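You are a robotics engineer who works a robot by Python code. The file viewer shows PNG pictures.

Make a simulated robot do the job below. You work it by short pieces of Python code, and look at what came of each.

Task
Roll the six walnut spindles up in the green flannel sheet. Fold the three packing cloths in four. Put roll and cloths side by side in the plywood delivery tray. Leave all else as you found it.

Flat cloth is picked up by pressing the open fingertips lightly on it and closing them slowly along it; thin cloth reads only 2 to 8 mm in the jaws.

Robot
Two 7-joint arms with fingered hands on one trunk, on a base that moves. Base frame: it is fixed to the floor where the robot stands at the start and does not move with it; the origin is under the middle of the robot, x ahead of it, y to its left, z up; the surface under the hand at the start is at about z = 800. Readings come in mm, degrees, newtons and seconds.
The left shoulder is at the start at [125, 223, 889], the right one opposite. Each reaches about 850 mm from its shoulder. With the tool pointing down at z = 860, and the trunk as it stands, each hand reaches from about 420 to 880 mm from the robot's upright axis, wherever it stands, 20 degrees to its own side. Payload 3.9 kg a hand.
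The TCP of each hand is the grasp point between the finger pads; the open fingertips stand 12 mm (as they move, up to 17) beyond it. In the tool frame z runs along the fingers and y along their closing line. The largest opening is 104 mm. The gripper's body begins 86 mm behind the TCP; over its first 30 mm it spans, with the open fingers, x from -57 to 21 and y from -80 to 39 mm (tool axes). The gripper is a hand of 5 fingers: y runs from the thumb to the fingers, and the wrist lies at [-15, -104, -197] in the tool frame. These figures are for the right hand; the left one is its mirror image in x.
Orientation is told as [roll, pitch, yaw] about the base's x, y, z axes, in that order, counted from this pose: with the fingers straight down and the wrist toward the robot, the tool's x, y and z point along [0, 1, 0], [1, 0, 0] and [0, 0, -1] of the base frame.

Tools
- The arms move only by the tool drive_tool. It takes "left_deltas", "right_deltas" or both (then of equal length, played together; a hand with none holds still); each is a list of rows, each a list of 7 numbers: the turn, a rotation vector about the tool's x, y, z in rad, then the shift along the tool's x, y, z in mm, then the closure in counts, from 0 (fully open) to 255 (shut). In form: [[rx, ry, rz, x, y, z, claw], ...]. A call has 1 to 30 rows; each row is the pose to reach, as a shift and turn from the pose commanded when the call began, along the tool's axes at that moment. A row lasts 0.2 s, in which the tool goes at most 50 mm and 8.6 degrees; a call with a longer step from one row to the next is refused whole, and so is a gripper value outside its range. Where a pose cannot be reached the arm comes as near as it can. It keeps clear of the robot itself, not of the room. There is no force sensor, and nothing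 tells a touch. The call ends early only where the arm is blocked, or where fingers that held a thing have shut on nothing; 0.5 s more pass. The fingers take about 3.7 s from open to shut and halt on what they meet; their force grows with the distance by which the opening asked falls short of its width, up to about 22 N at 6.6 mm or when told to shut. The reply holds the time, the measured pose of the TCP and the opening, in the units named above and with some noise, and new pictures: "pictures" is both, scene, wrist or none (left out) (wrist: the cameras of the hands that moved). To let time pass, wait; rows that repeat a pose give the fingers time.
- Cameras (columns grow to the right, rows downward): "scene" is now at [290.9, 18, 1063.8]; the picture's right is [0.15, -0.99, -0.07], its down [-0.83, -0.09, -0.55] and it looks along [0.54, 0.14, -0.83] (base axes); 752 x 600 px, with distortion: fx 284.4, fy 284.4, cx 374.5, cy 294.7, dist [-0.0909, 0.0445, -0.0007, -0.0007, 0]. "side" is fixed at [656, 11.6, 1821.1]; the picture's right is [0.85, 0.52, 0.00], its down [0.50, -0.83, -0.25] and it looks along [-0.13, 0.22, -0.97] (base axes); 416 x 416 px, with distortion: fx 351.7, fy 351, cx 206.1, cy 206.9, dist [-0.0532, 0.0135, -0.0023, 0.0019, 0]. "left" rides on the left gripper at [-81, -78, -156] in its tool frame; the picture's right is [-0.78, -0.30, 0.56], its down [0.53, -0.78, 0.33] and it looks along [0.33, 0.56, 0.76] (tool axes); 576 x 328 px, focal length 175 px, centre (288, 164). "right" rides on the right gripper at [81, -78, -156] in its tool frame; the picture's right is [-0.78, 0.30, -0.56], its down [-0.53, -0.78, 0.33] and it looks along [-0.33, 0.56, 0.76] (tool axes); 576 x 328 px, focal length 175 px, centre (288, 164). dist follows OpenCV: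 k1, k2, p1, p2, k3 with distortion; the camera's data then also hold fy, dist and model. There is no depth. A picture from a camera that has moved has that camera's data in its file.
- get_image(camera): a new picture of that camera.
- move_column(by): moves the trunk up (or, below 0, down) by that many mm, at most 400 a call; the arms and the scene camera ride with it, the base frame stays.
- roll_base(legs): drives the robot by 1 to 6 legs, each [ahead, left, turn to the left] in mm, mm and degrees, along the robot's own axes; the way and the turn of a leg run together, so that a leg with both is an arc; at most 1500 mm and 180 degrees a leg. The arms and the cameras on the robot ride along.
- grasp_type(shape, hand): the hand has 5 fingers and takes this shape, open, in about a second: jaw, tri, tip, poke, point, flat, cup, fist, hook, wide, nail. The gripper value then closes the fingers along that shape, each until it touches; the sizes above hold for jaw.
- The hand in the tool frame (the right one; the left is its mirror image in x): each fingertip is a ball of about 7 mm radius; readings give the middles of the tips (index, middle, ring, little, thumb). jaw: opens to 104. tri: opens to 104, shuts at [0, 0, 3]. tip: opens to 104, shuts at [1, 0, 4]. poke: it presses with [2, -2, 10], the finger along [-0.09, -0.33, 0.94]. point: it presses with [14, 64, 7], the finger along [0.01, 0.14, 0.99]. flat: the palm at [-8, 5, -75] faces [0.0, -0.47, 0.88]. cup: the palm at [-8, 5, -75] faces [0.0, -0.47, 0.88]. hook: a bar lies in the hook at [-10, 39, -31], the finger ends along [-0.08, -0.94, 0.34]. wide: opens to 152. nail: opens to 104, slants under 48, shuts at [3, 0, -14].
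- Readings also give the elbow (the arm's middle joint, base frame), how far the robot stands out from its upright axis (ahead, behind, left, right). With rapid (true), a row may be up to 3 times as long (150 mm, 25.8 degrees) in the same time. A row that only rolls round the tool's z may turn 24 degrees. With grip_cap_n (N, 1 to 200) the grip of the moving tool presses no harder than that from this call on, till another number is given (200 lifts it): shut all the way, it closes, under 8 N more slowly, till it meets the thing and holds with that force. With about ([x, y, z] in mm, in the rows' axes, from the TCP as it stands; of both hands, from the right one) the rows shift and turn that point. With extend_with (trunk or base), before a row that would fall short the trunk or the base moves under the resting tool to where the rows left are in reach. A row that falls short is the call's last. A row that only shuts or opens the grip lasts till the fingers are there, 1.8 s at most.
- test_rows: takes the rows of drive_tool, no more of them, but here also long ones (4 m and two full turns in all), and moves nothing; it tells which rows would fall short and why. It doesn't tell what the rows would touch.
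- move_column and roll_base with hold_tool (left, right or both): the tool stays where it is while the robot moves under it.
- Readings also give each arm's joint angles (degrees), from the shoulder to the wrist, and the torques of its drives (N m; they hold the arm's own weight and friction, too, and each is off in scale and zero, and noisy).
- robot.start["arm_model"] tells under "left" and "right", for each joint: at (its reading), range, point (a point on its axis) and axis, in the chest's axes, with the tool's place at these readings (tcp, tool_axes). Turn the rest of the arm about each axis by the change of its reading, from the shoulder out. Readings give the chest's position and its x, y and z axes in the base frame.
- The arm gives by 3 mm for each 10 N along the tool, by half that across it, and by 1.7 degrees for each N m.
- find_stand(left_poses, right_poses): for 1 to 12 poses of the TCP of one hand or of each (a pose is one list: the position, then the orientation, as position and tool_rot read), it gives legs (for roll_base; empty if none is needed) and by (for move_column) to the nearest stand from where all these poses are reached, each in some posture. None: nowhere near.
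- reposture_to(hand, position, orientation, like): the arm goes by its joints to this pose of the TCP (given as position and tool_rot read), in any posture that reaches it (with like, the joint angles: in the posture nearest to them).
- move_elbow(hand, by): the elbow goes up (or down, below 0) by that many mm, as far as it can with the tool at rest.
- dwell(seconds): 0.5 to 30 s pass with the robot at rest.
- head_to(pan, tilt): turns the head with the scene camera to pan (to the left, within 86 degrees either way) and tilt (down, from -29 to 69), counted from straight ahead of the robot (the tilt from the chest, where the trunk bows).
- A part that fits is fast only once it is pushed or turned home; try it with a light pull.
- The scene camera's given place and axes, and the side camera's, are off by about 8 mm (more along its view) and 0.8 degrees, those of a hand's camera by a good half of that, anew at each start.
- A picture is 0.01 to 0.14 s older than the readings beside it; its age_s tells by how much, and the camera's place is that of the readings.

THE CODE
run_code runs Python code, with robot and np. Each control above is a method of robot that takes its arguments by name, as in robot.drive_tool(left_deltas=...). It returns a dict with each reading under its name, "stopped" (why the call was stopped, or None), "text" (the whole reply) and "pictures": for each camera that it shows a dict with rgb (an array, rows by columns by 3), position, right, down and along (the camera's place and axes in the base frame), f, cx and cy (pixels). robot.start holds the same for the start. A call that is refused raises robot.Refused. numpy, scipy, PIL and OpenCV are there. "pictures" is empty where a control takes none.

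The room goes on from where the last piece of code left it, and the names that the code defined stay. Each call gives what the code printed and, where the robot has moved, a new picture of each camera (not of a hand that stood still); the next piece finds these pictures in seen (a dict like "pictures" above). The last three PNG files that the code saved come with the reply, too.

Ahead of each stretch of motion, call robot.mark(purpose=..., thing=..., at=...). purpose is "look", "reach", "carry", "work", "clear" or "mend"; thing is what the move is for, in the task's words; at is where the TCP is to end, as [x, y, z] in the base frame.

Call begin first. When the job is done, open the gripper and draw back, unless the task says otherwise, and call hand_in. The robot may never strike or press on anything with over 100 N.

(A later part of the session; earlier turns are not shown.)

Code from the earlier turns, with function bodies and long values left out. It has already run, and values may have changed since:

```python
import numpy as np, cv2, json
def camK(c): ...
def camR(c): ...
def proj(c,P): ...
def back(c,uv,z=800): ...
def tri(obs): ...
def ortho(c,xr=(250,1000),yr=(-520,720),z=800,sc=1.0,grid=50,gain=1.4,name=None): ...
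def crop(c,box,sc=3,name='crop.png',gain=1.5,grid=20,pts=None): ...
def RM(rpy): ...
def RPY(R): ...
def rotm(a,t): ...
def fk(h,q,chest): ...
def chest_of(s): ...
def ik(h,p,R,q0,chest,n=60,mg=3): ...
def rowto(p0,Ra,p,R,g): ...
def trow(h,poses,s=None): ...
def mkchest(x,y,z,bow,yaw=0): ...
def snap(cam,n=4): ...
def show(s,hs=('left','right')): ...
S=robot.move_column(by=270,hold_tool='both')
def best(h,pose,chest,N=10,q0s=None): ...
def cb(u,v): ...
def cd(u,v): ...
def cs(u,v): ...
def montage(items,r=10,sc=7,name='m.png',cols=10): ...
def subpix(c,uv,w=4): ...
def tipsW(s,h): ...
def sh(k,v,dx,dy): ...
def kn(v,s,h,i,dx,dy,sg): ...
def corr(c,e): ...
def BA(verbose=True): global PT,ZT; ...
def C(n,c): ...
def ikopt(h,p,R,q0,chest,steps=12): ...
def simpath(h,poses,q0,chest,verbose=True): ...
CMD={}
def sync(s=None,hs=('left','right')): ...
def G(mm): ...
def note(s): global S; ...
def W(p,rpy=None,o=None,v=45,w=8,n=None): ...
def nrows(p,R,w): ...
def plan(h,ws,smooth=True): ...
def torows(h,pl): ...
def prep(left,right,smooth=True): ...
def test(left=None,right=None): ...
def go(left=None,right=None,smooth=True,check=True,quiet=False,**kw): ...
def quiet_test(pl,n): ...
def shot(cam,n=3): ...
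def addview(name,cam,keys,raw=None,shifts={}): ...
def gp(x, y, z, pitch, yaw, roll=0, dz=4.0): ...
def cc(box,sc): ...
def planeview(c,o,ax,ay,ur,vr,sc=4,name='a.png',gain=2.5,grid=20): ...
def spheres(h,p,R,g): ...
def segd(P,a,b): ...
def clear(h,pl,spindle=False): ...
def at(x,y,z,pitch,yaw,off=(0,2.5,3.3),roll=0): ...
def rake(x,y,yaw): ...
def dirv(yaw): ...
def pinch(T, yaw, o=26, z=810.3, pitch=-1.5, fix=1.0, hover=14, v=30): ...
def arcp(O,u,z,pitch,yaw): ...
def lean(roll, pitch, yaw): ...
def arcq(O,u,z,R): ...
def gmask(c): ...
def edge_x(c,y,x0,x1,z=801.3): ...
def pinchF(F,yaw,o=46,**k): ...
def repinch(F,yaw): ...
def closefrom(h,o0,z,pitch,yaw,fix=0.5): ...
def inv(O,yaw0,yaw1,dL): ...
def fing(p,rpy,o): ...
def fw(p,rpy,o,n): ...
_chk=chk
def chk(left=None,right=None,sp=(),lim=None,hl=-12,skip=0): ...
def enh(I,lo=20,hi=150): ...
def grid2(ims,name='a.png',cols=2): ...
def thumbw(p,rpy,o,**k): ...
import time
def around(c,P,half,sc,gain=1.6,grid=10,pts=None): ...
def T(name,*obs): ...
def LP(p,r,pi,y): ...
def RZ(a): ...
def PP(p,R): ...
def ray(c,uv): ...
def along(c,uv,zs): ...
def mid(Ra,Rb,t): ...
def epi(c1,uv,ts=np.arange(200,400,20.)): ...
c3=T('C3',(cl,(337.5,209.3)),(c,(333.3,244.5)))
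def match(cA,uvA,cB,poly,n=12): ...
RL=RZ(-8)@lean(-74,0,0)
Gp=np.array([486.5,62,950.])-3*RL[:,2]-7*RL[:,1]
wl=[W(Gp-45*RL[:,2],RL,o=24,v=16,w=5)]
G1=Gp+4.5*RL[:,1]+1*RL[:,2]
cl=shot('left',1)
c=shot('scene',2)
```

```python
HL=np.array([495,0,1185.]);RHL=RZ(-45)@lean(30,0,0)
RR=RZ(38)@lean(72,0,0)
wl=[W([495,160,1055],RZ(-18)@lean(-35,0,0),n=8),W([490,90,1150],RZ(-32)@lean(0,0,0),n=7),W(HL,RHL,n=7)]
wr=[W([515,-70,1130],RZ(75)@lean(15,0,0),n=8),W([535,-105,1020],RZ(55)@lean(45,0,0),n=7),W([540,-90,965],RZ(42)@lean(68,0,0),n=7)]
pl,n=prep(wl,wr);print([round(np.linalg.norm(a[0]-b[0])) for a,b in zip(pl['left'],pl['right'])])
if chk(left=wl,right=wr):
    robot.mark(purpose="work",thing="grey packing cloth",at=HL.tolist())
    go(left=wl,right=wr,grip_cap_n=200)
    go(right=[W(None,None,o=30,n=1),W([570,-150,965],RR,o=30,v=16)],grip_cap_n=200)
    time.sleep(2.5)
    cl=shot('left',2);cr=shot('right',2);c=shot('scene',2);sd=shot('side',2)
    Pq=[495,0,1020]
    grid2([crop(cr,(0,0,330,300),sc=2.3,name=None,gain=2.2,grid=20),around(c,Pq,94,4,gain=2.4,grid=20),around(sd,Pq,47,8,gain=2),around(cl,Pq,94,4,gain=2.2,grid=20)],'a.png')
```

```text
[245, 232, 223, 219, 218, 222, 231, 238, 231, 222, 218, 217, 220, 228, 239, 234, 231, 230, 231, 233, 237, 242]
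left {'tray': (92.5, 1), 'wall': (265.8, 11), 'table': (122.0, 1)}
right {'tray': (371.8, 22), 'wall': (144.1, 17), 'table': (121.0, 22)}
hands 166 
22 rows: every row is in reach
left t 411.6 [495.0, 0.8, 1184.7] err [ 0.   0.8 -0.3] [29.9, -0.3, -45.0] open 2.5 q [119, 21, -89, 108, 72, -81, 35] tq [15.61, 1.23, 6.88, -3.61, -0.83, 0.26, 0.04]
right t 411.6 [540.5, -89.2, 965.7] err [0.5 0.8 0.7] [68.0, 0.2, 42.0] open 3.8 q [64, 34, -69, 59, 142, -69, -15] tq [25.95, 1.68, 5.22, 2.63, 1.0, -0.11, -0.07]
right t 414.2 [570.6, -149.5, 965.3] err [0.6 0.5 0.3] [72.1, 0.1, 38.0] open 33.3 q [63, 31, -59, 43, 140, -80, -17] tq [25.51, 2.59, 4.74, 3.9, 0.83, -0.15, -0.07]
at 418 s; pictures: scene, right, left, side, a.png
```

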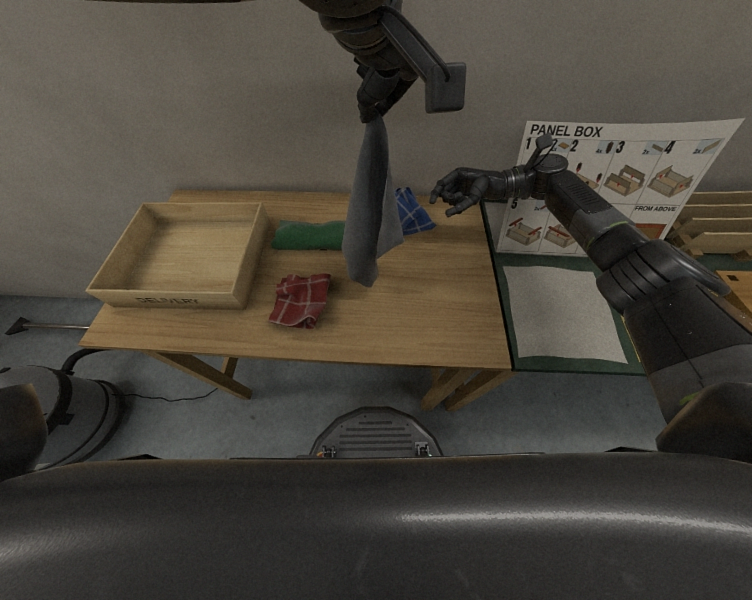

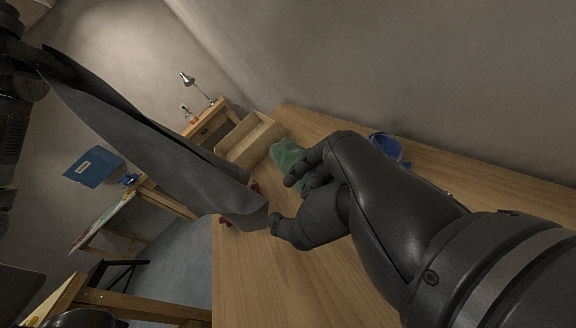

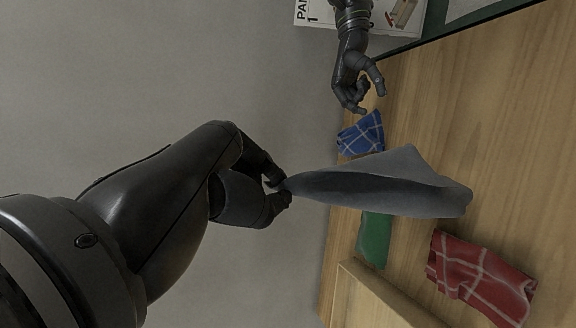

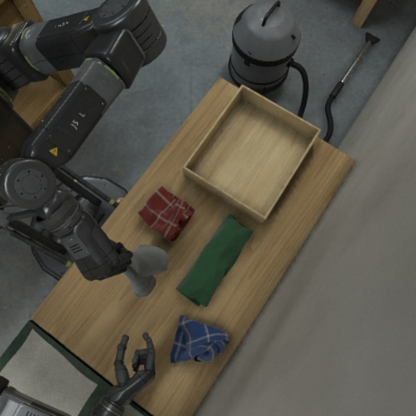

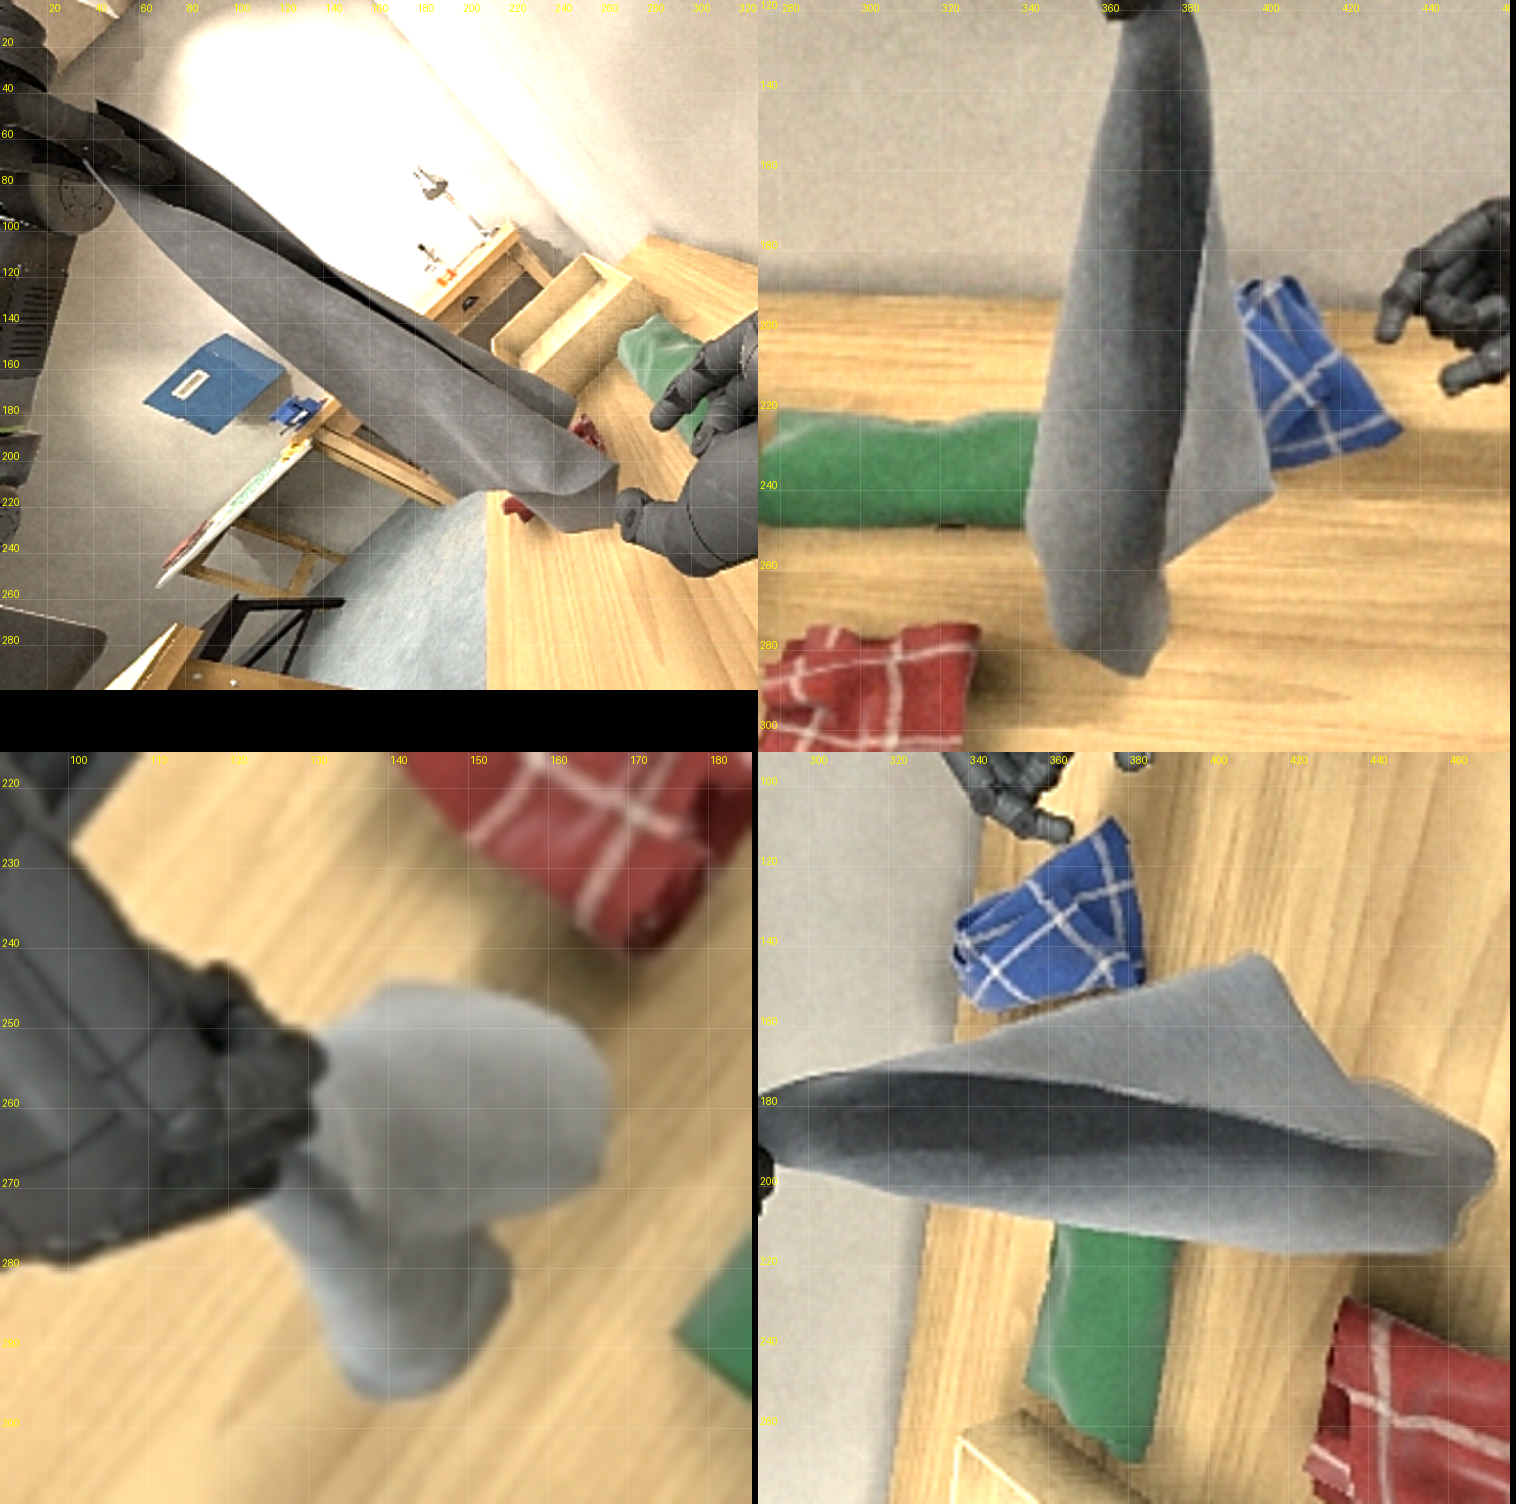

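```python
print(S['left_fingertips'])
cl=shot('left',3);cr=shot('right',4);c=shot('scene',3);sd=shot('side',4)
pts=np.r_[epi(cr,(268,202),np.arange(200,330,15.))]
grid2([crop(cr,(160,120,285,245),sc=6,name=None,gain=2.8,grid=10),crop(sd,(115,235,180,300),sc=11.5,name=None,gain=2.1,grid=10,pts=pts),crop(cr,(0,20,150,140),sc=5,name=None,gain=3.2,grid=10),crop(cl,(255,150,335,220),sc=9,name=None,gain=3,grid=10)],'a.png')
print(pts.round().tolist())
T('bulge',(c,(403,240.5)),(cl,(411,142)),(sd,(141,296)))
```

```text
[[-1.7, 5.7, 2.6], [8.0, -3.2, -58.3], [26.0, -5.2, -65.7], [37.7, -6.2, -71.0], [2.9, -2.3, 0.6]]
[[552.0, -138.0, 967.0], [550.0, -126.0, 958.0], [547.0, -114.0, 949.0], [545.0, -103.0, 940.0], [542.0, -91.0, 931.0], [539.0, -79.0, 922.0], [537.0, -67.0, 913.0], [534.0, -56.0, 904.0], [531.0, -44.0, 895.0]]
bulge [520.7 -72.1 910.2] [2.8, 5.4, 3.6]
at 418 s; pictures: a.png
```

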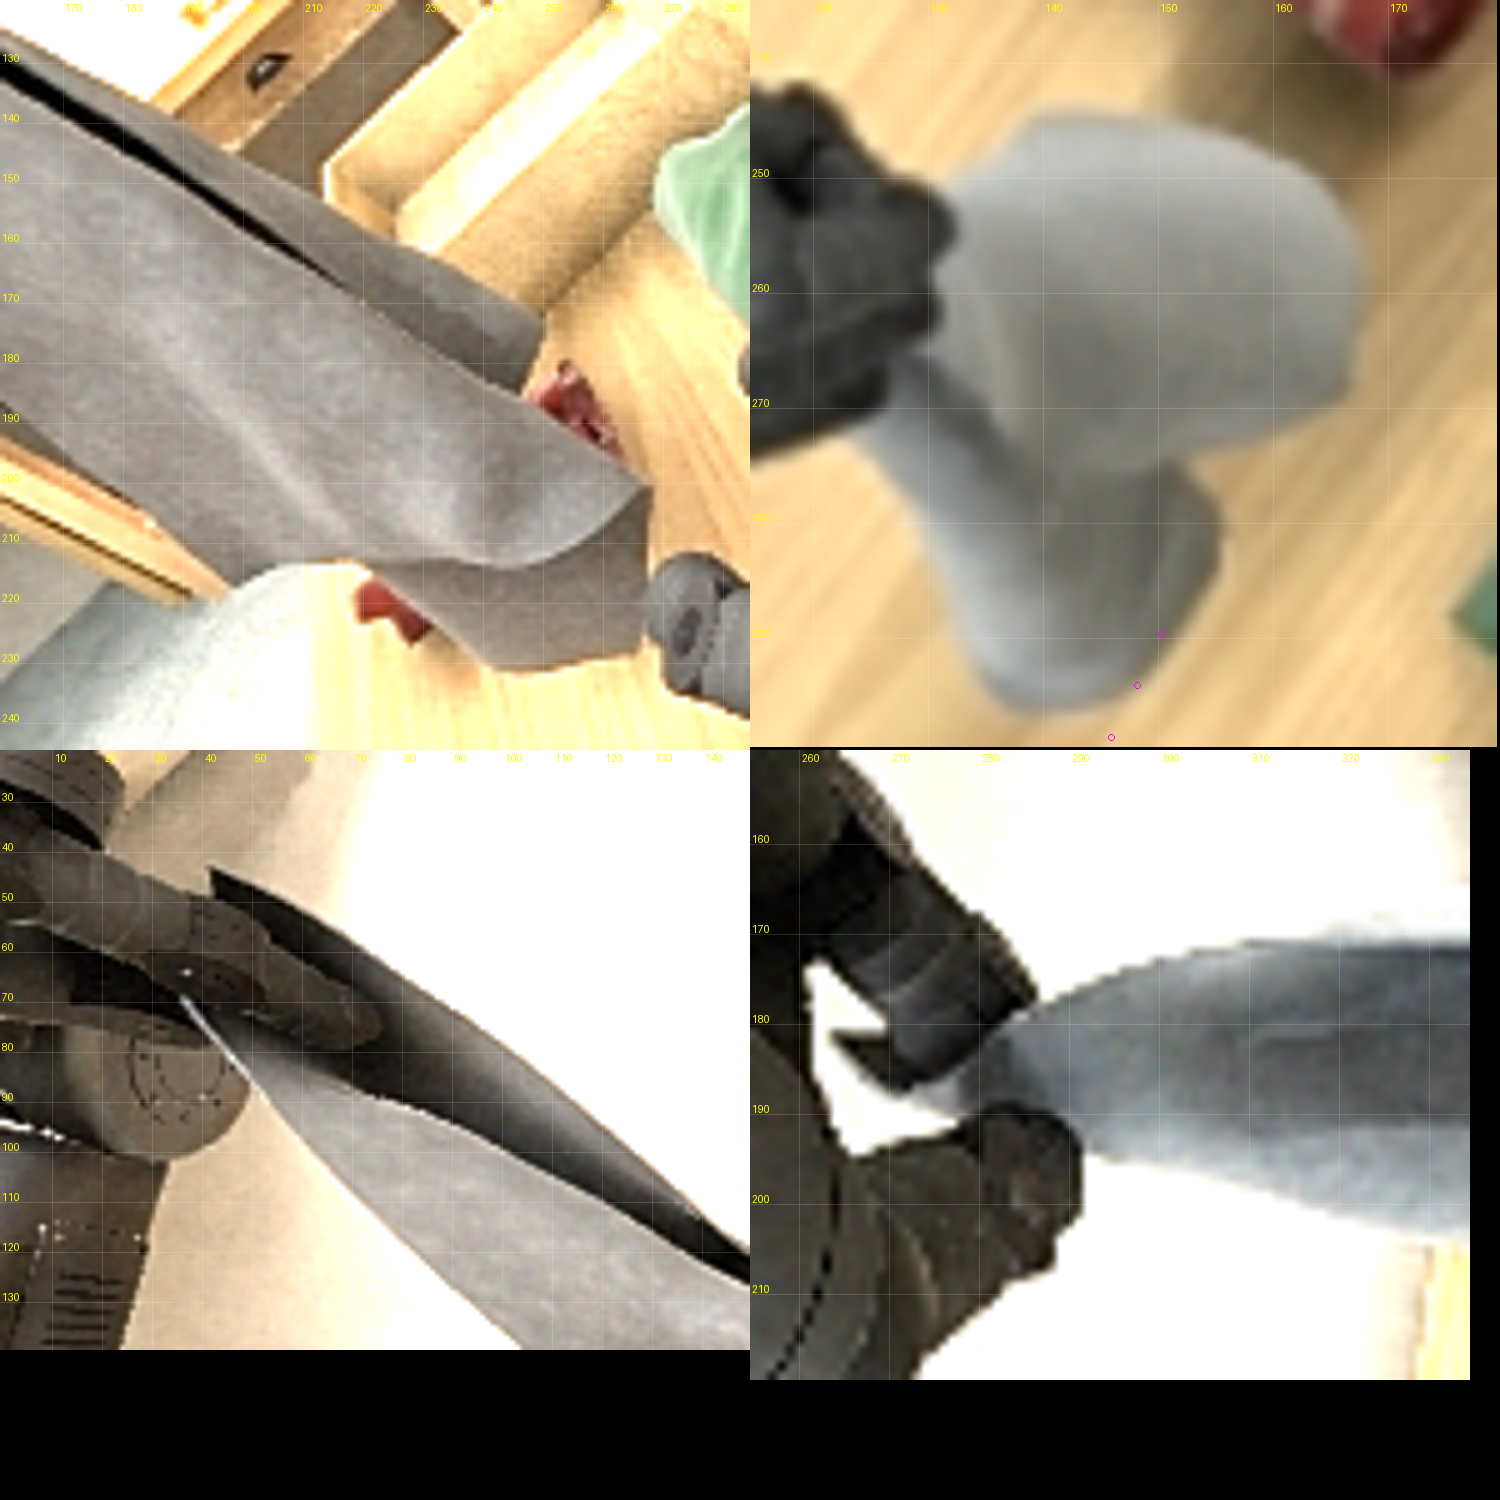

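```python
for uv in[(250,172),(249,178),(246,184),(220,169),(200,155)]:
    print(uv,match(cr,uv,sd,[(137,274),(150,275),(160,272),(166.5,269),(168,258),(163,250)],12))
pts=epi(sd,(166.5,269),np.arange(860,960,12.));print(pts.round().tolist())
crop(cr,(190,130,280,220),sc=10,name='a.png',gain=3,grid=10,pts=pts)
```

```text
(250, 172) (array([541.8,  21.1, 929. ]), 0.0, array([166., 269.]))
(249, 178) (array([533.5,   8.9, 927.5]), 0.0, array([161., 272.]))
(246, 184) (array([523.4,  -3.1, 929.3]), 0.1, array([155., 274.]))
(220, 169) (array([519.2, -13.1, 988. ]), 0.4, array([148., 275.]))
(200, 155) (array([ 518.3,  -15.7, 1025.8]), 0.3, array([144., 275.]))
[[548.0, 22.0, 975.0], [547.0, 22.0, 963.0], [545.0, 22.0, 951.0], [544.0, 22.0, 939.0], [542.0, 23.0, 927.0], [541.0, 23.0, 915.0], [539.0, 23.0, 903.0], [538.0, 23.0, 891.0], [536.0, 23.0, 879.0]]
at 418 s; pictures: a.png
```

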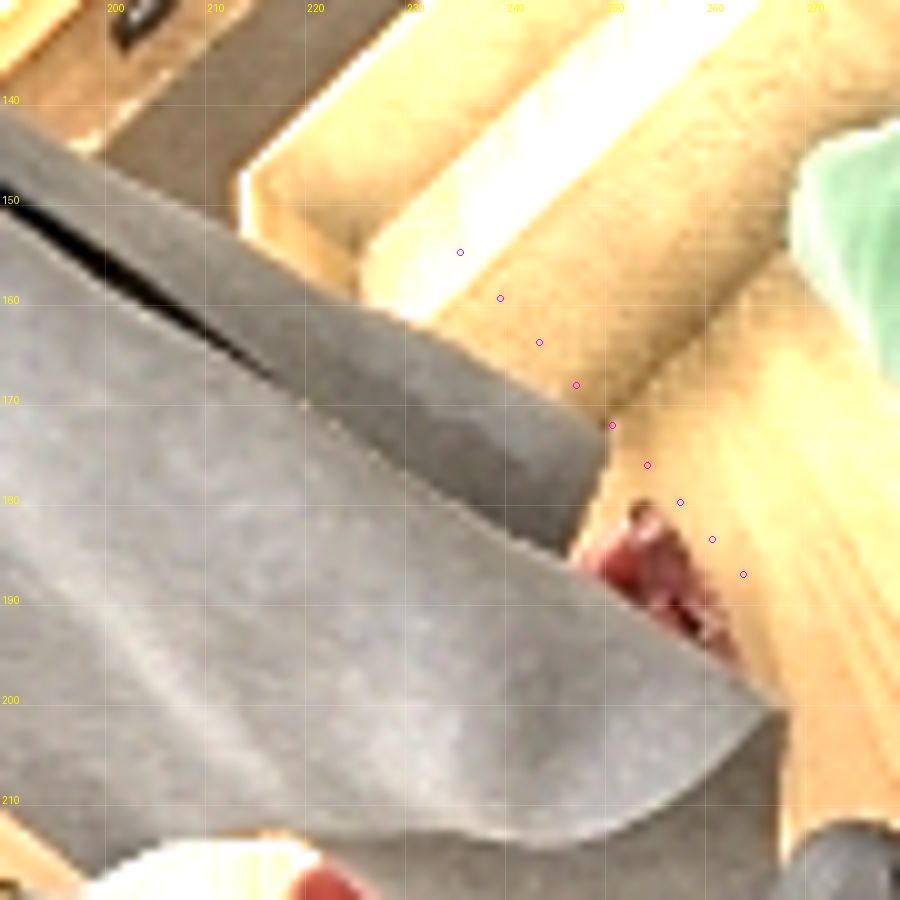

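```python
import inspect
cs=shot('scene'); cd=shot('side'); cl=shot('left'); cr=shot('right')
from PIL import Image
def up(c,sc,name,gain=1.3):
    im=np.clip(c['rgb'].astype(float)*gain,0,255).astype(np.uint8)
    Image.fromarray(im).resize((int(im.shape[1]*sc),int(im.shape[0]*sc)),Image.LANCZOS).save(name)
up(cs,2,'s.png'); up(cr,2.5,'r.png'); up(cd,2.5,'d.png')
```

```text
at 418 s; pictures: s.png, r.png, d.png
```

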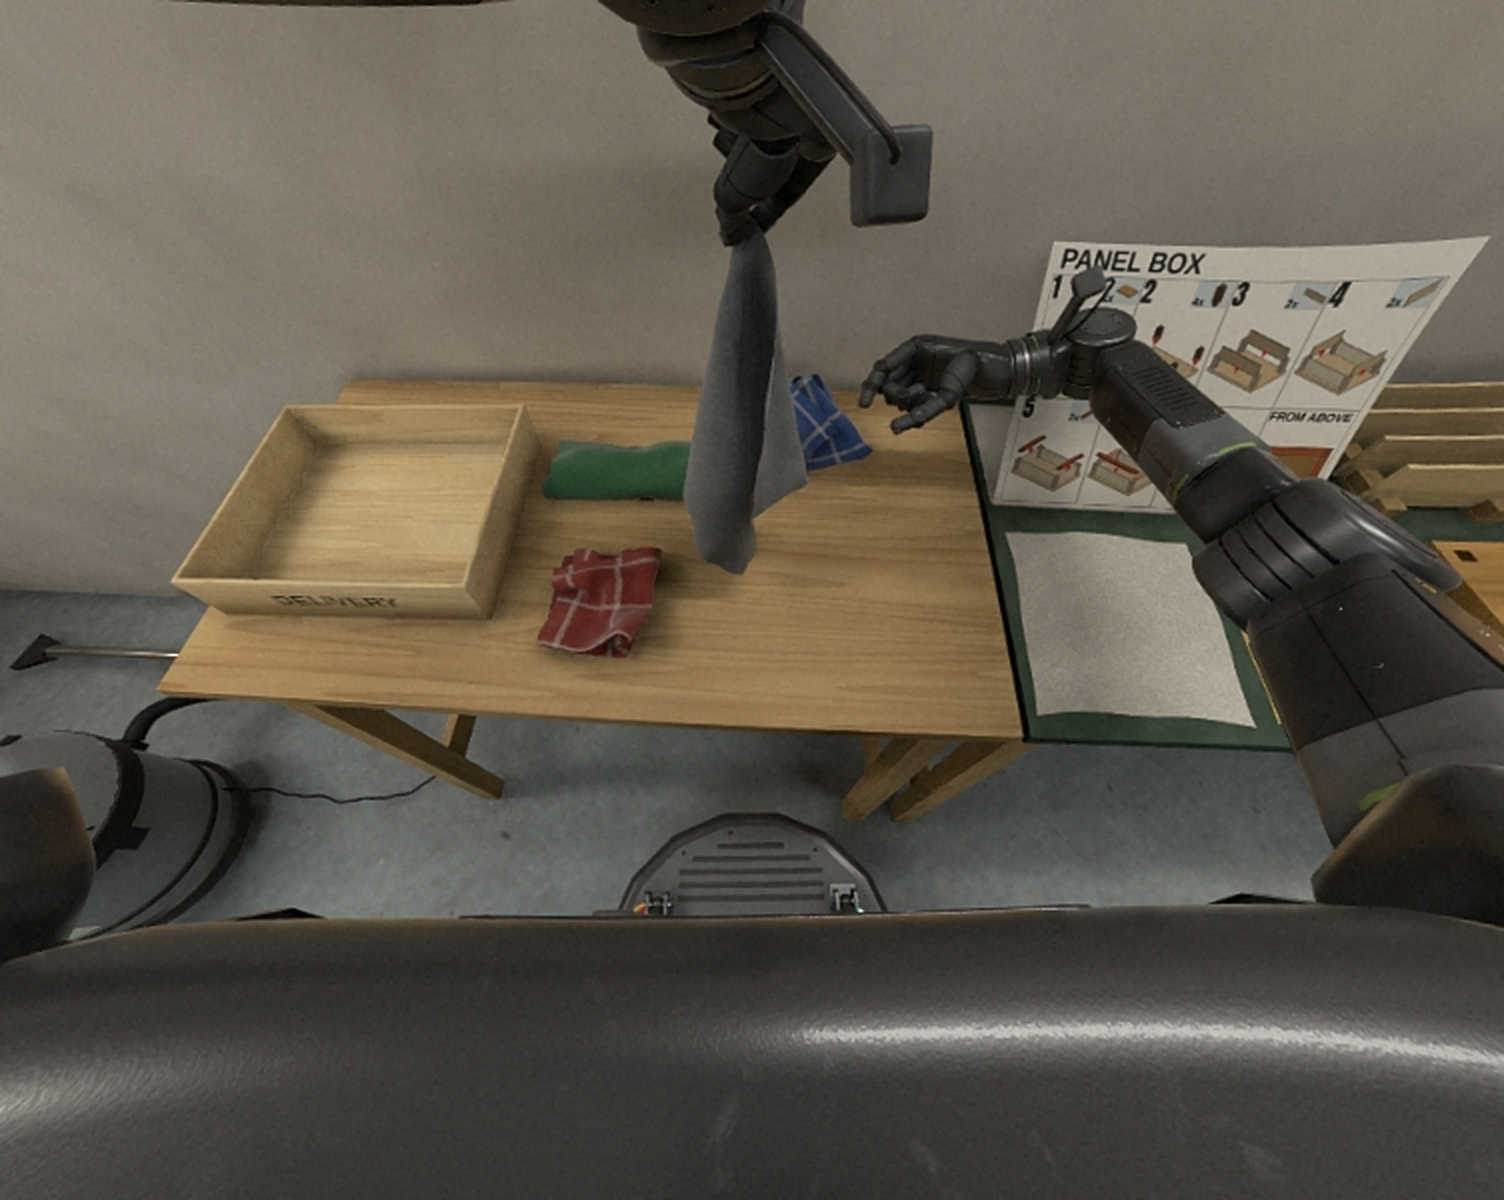

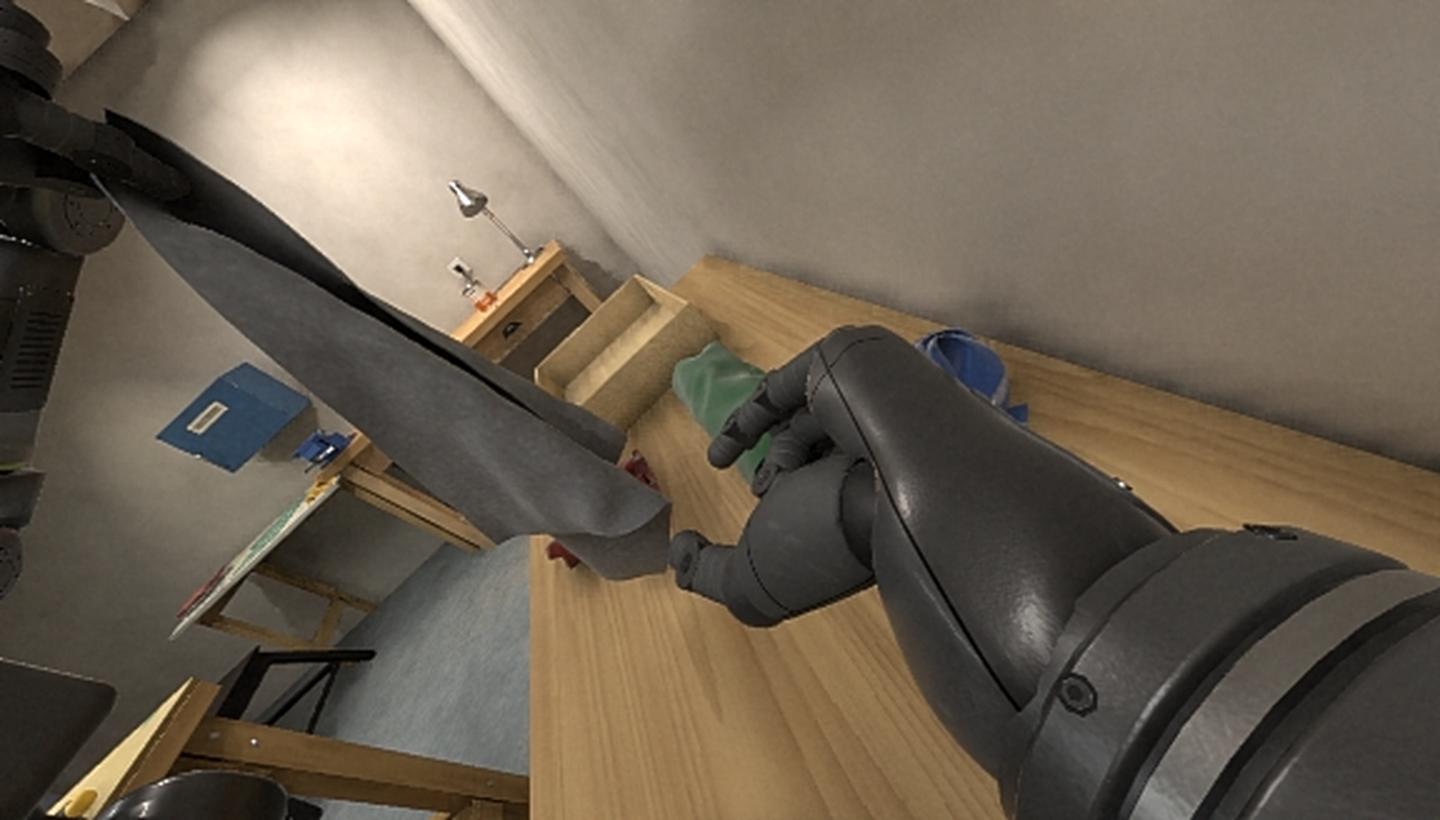

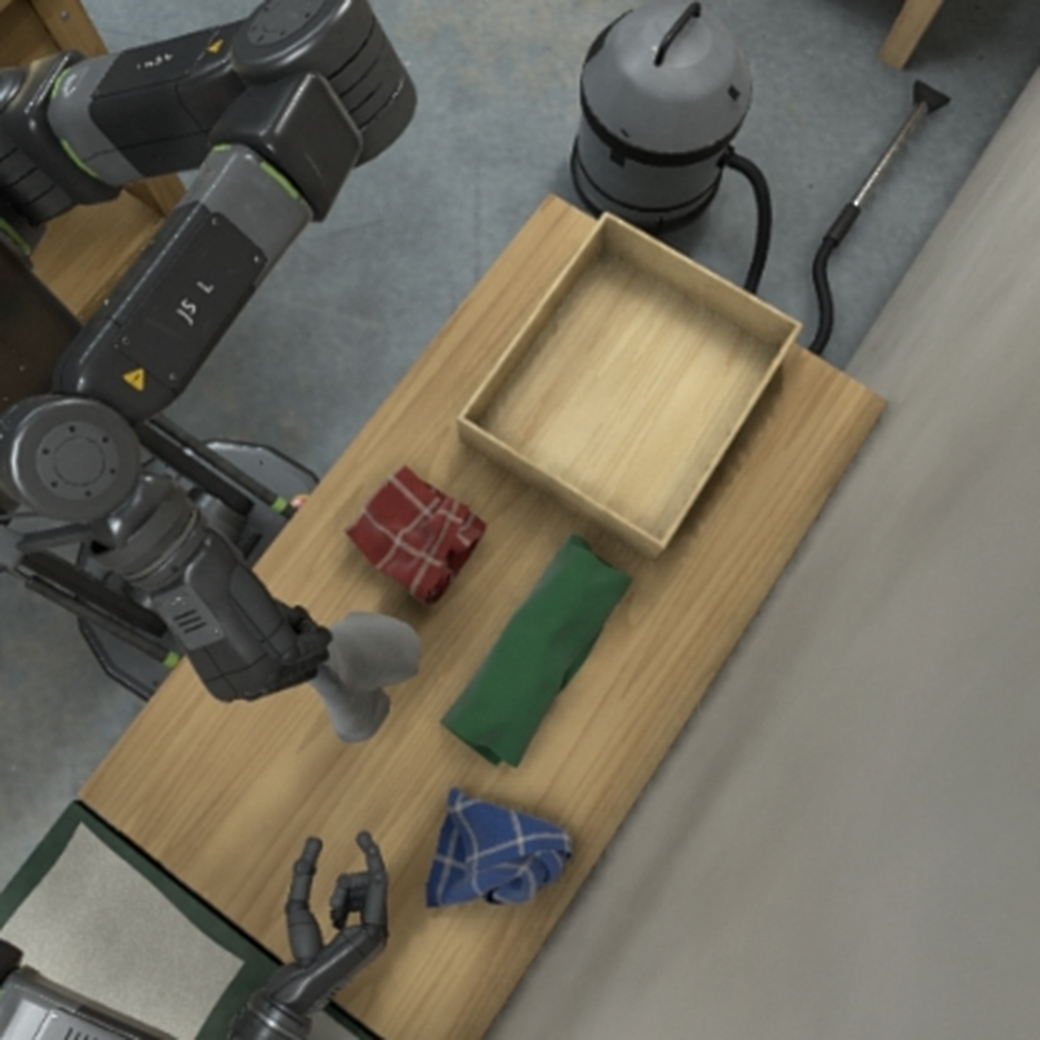

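```python
cs=shot('scene',5); cr=shot('right',5); cl=shot('left',5); cd=shot('side',5)
crop(cs,(320,90,430,300),6,'s.png',gain=1.8,grid=20)
crop(cr,(100,80,300,250),7,'r.png',gain=1.8,grid=20)
up(cl,2.5,'l.png',1.6)
```

```text
at 418 s; pictures: s.png, r.png, l.png
```

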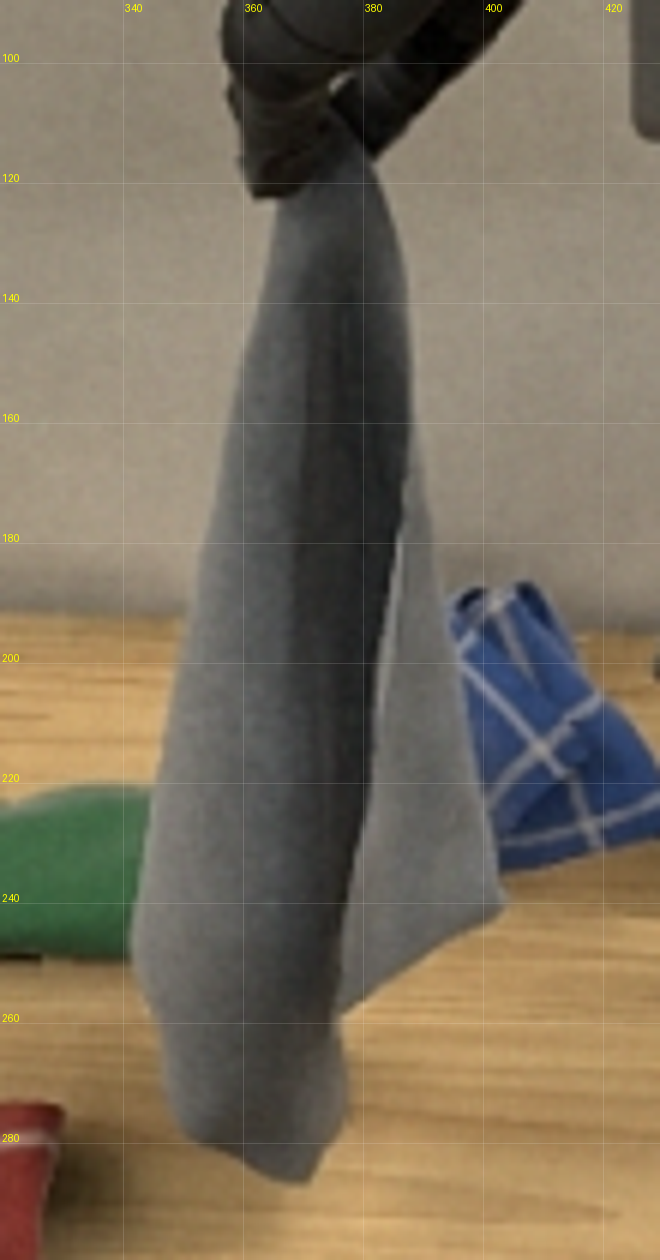

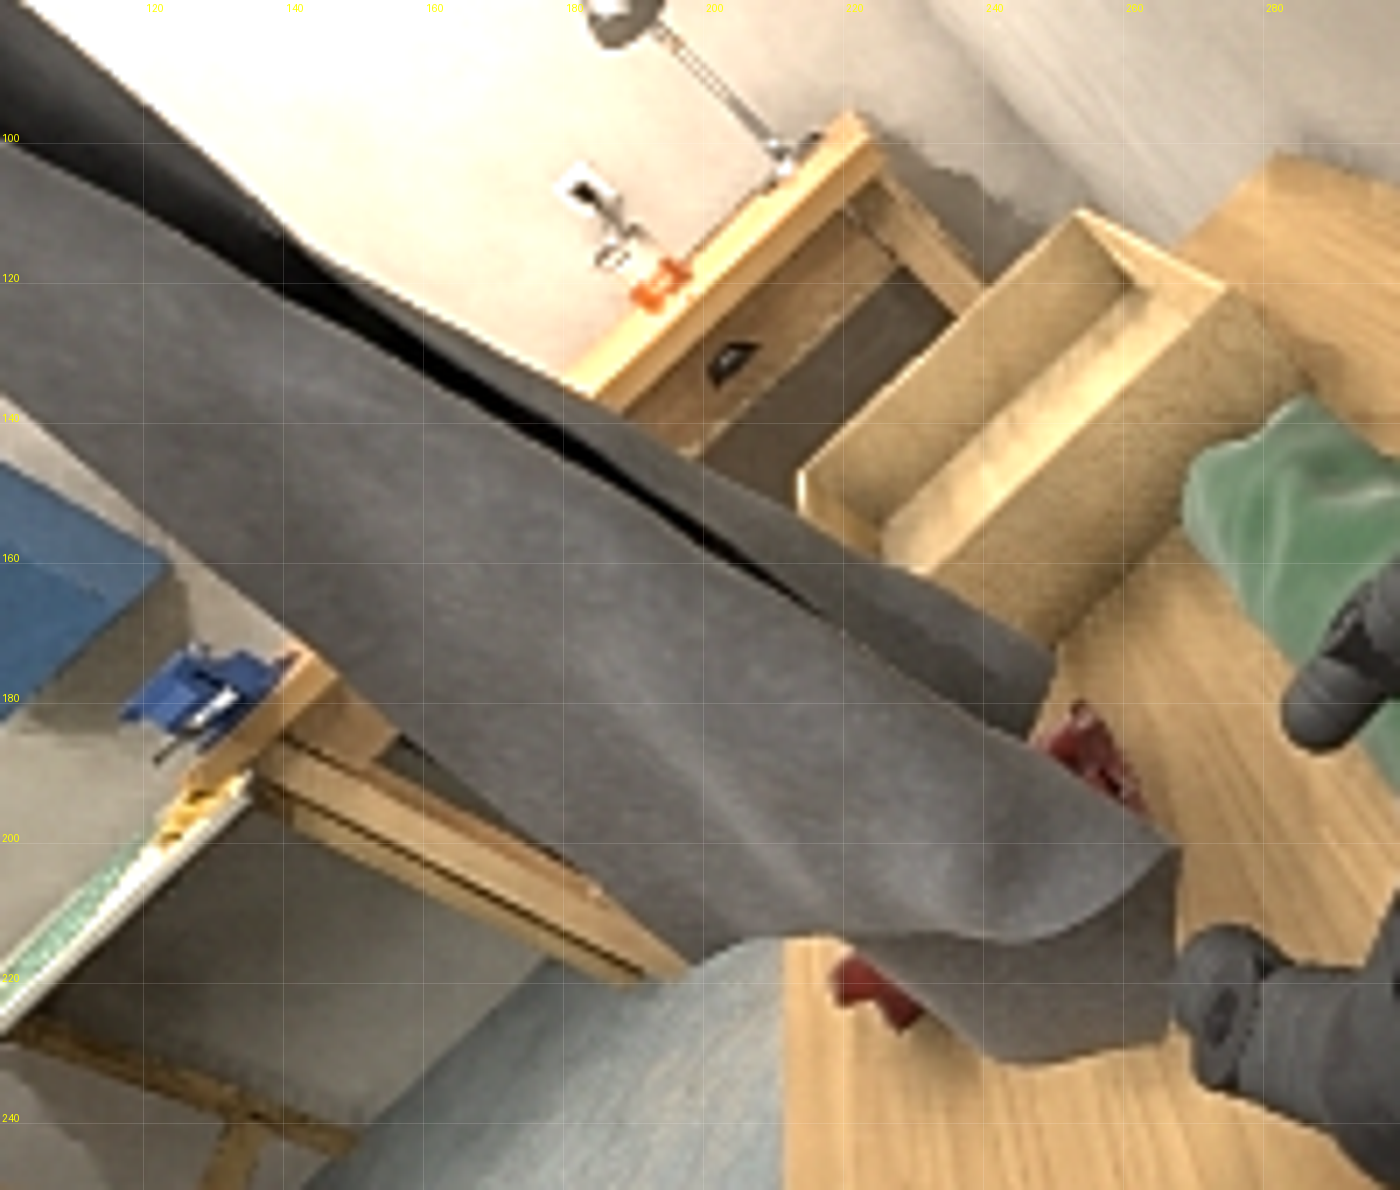

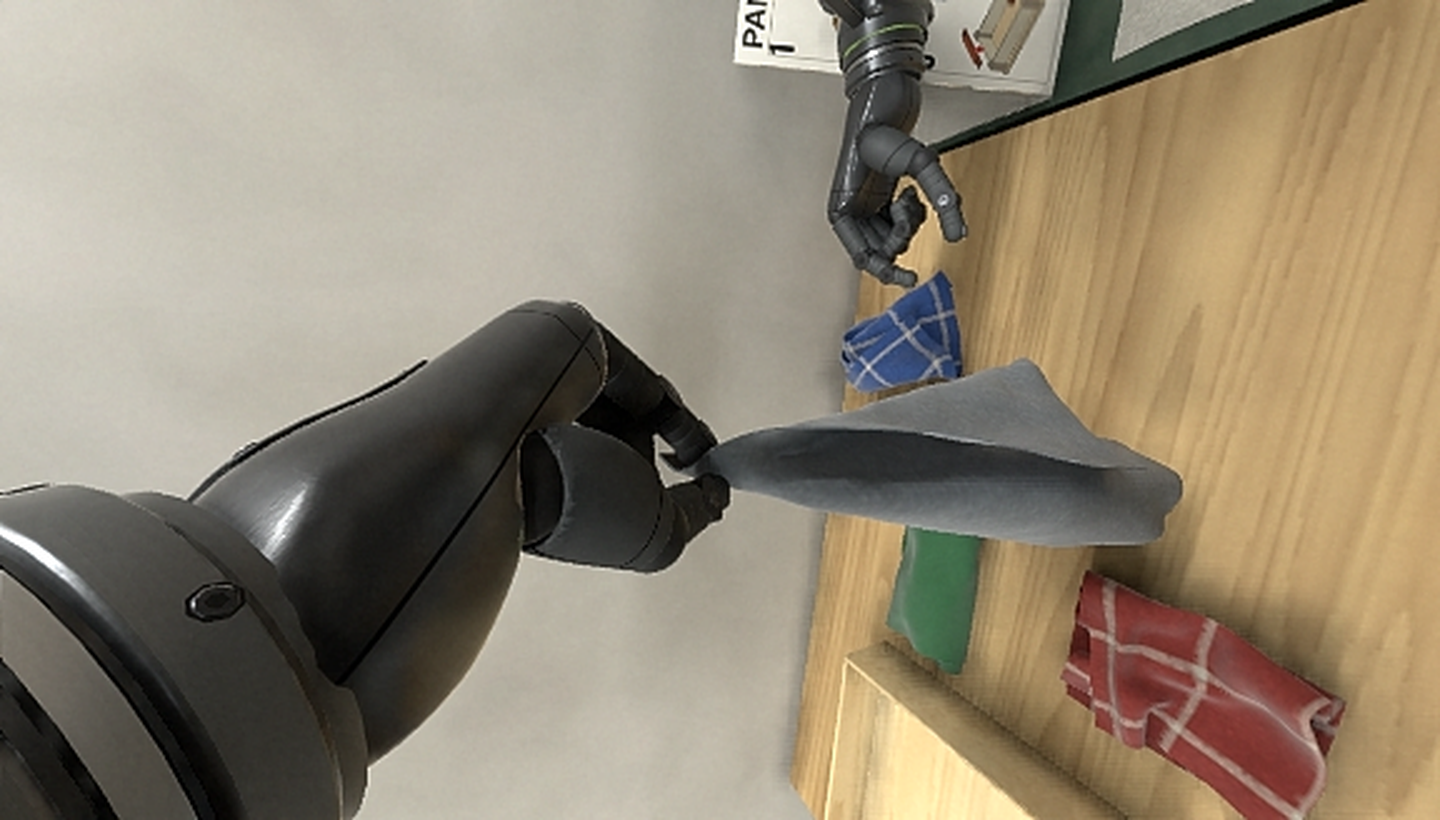

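```python
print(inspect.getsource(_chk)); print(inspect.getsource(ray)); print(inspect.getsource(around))
def aty(c,uv,ys):
    o,d=c['position'],None
    r=ray(c,uv)
    d=r[1] if isinstance(r,tuple) else r
    return [ (np.array(o)+d*(y-o[1])/d[1]).round(0).tolist() for y in ys]
for uv in [(43,44),(70,60),(100,80),(145,116),(180,140),(215,167)]: print('L',uv,aty(cr,uv,[0,-15,-30]))
for uv in [(38,70),(55,82),(70,88),(100,100),(140,122),(180,145),(220,170),(267,201)]: print('R',uv,aty(cr,uv,[-15,-30,-45]))
crop(cd,(105,225,185,310),12,'d.png',gain=1.5,grid=10)
crop(cr,(10,20,170,150),9,'r.png',gain=2.6,grid=10)
crop(cl,(250,130,490,230),6,'l.png',gain=2.0,grid=20)
```

```text
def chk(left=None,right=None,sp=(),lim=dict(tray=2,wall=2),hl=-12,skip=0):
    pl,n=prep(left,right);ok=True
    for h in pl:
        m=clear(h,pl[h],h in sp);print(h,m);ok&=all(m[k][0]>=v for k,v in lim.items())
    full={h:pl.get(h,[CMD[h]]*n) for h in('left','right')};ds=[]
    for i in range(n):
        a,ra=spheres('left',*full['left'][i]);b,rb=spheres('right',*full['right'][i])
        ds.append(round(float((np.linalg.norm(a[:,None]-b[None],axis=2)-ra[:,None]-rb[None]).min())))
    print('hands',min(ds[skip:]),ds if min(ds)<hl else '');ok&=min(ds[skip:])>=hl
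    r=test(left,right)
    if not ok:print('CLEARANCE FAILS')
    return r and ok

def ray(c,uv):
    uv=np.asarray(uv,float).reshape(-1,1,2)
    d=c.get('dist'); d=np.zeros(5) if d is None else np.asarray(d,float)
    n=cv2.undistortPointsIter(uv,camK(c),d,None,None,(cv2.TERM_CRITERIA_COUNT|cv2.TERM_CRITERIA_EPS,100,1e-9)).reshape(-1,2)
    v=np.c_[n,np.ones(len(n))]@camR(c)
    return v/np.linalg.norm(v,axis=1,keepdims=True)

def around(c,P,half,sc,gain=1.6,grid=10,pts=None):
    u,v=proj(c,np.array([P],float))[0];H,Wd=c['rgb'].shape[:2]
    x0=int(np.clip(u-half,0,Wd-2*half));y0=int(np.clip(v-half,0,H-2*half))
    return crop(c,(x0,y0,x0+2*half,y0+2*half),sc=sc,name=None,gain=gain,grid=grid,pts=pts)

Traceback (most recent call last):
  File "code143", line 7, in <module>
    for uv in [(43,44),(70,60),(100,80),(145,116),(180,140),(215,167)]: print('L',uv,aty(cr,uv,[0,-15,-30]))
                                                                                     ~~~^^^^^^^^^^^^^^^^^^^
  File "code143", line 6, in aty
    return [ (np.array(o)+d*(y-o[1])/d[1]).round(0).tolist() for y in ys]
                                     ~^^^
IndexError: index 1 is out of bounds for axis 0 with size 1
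at 418 s; pictures: none, as the robot has not moved
```

```python
def aty(c,uv,ys,ax=1):
    o=np.array(c['position']);d=ray(c,uv)[0]
    return [ (o+d*(y-o[ax])/d[ax]).round(0).tolist() for y in ys]
for uv in [(43,44),(70,60),(100,80),(145,116),(180,140),(215,167)]: print('L',uv,aty(cr,uv,[0,-15,-30]))
for uv in [(38,70),(55,82),(70,88),(100,100),(140,122),(180,145),(220,170),(267,201)]: print('R',uv,aty(cr,uv,[-15,-30,-45]))
crop(cd,(105,225,185,310),12,'d.png',gain=1.5,grid=10)
crop(cr,(10,20,170,150),9,'r.png',gain=2.6,grid=10)
crop(cl,(250,130,490,230),6,'l.png',gain=2.0,grid=20)
```

```text
L (43, 44) [[508.0, 0.0, 1204.0], [512.0, -15.0, 1198.0], [516.0, -30.0, 1192.0]]
L (70, 60) [[511.0, 0.0, 1184.0], [515.0, -15.0, 1179.0], [519.0, -30.0, 1174.0]]
L (100, 80) [[513.0, 0.0, 1158.0], [517.0, -15.0, 1154.0], [521.0, -30.0, 1151.0]]
L (145, 116) [[511.0, 0.0, 1106.0], [515.0, -15.0, 1105.0], [519.0, -30.0, 1104.0]]
L (180, 140) [[514.0, 0.0, 1057.0], [518.0, -15.0, 1059.0], [521.0, -30.0, 1060.0]]
L (215, 167) [[513.0, 0.0, 992.0], [517.0, -15.0, 997.0], [521.0, -30.0, 1002.0]]
R (38, 70) [[489.0, -15.0, 1188.0], [494.0, -30.0, 1182.0], [499.0, -45.0, 1177.0]]
R (55, 82) [[488.0, -15.0, 1175.0], [493.0, -30.0, 1170.0], [499.0, -45.0, 1165.0]]
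R (70, 88) [[492.0, -15.0, 1165.0], [497.0, -30.0, 1160.0], [502.0, -45.0, 1156.0]]
R (100, 100) [[499.0, -15.0, 1143.0], [504.0, -30.0, 1140.0], [509.0, -45.0, 1137.0]]
R (140, 122) [[506.0, -15.0, 1104.0], [510.0, -30.0, 1103.0], [514.0, -45.0, 1102.0]]
R (180, 145) [[512.0, -15.0, 1054.0], [516.0, -30.0, 1056.0], [520.0, -45.0, 1058.0]]
R (220, 170) [[518.0, -15.0, 988.0], [522.0, -30.0, 993.0], [525.0, -45.0, 998.0]]
R (267, 201) [[525.0, -15.0, 876.0], [529.0, -30.0, 887.0], [532.0, -45.0, 898.0]]
at 418 s; pictures: d.png, r.png, l.png
```

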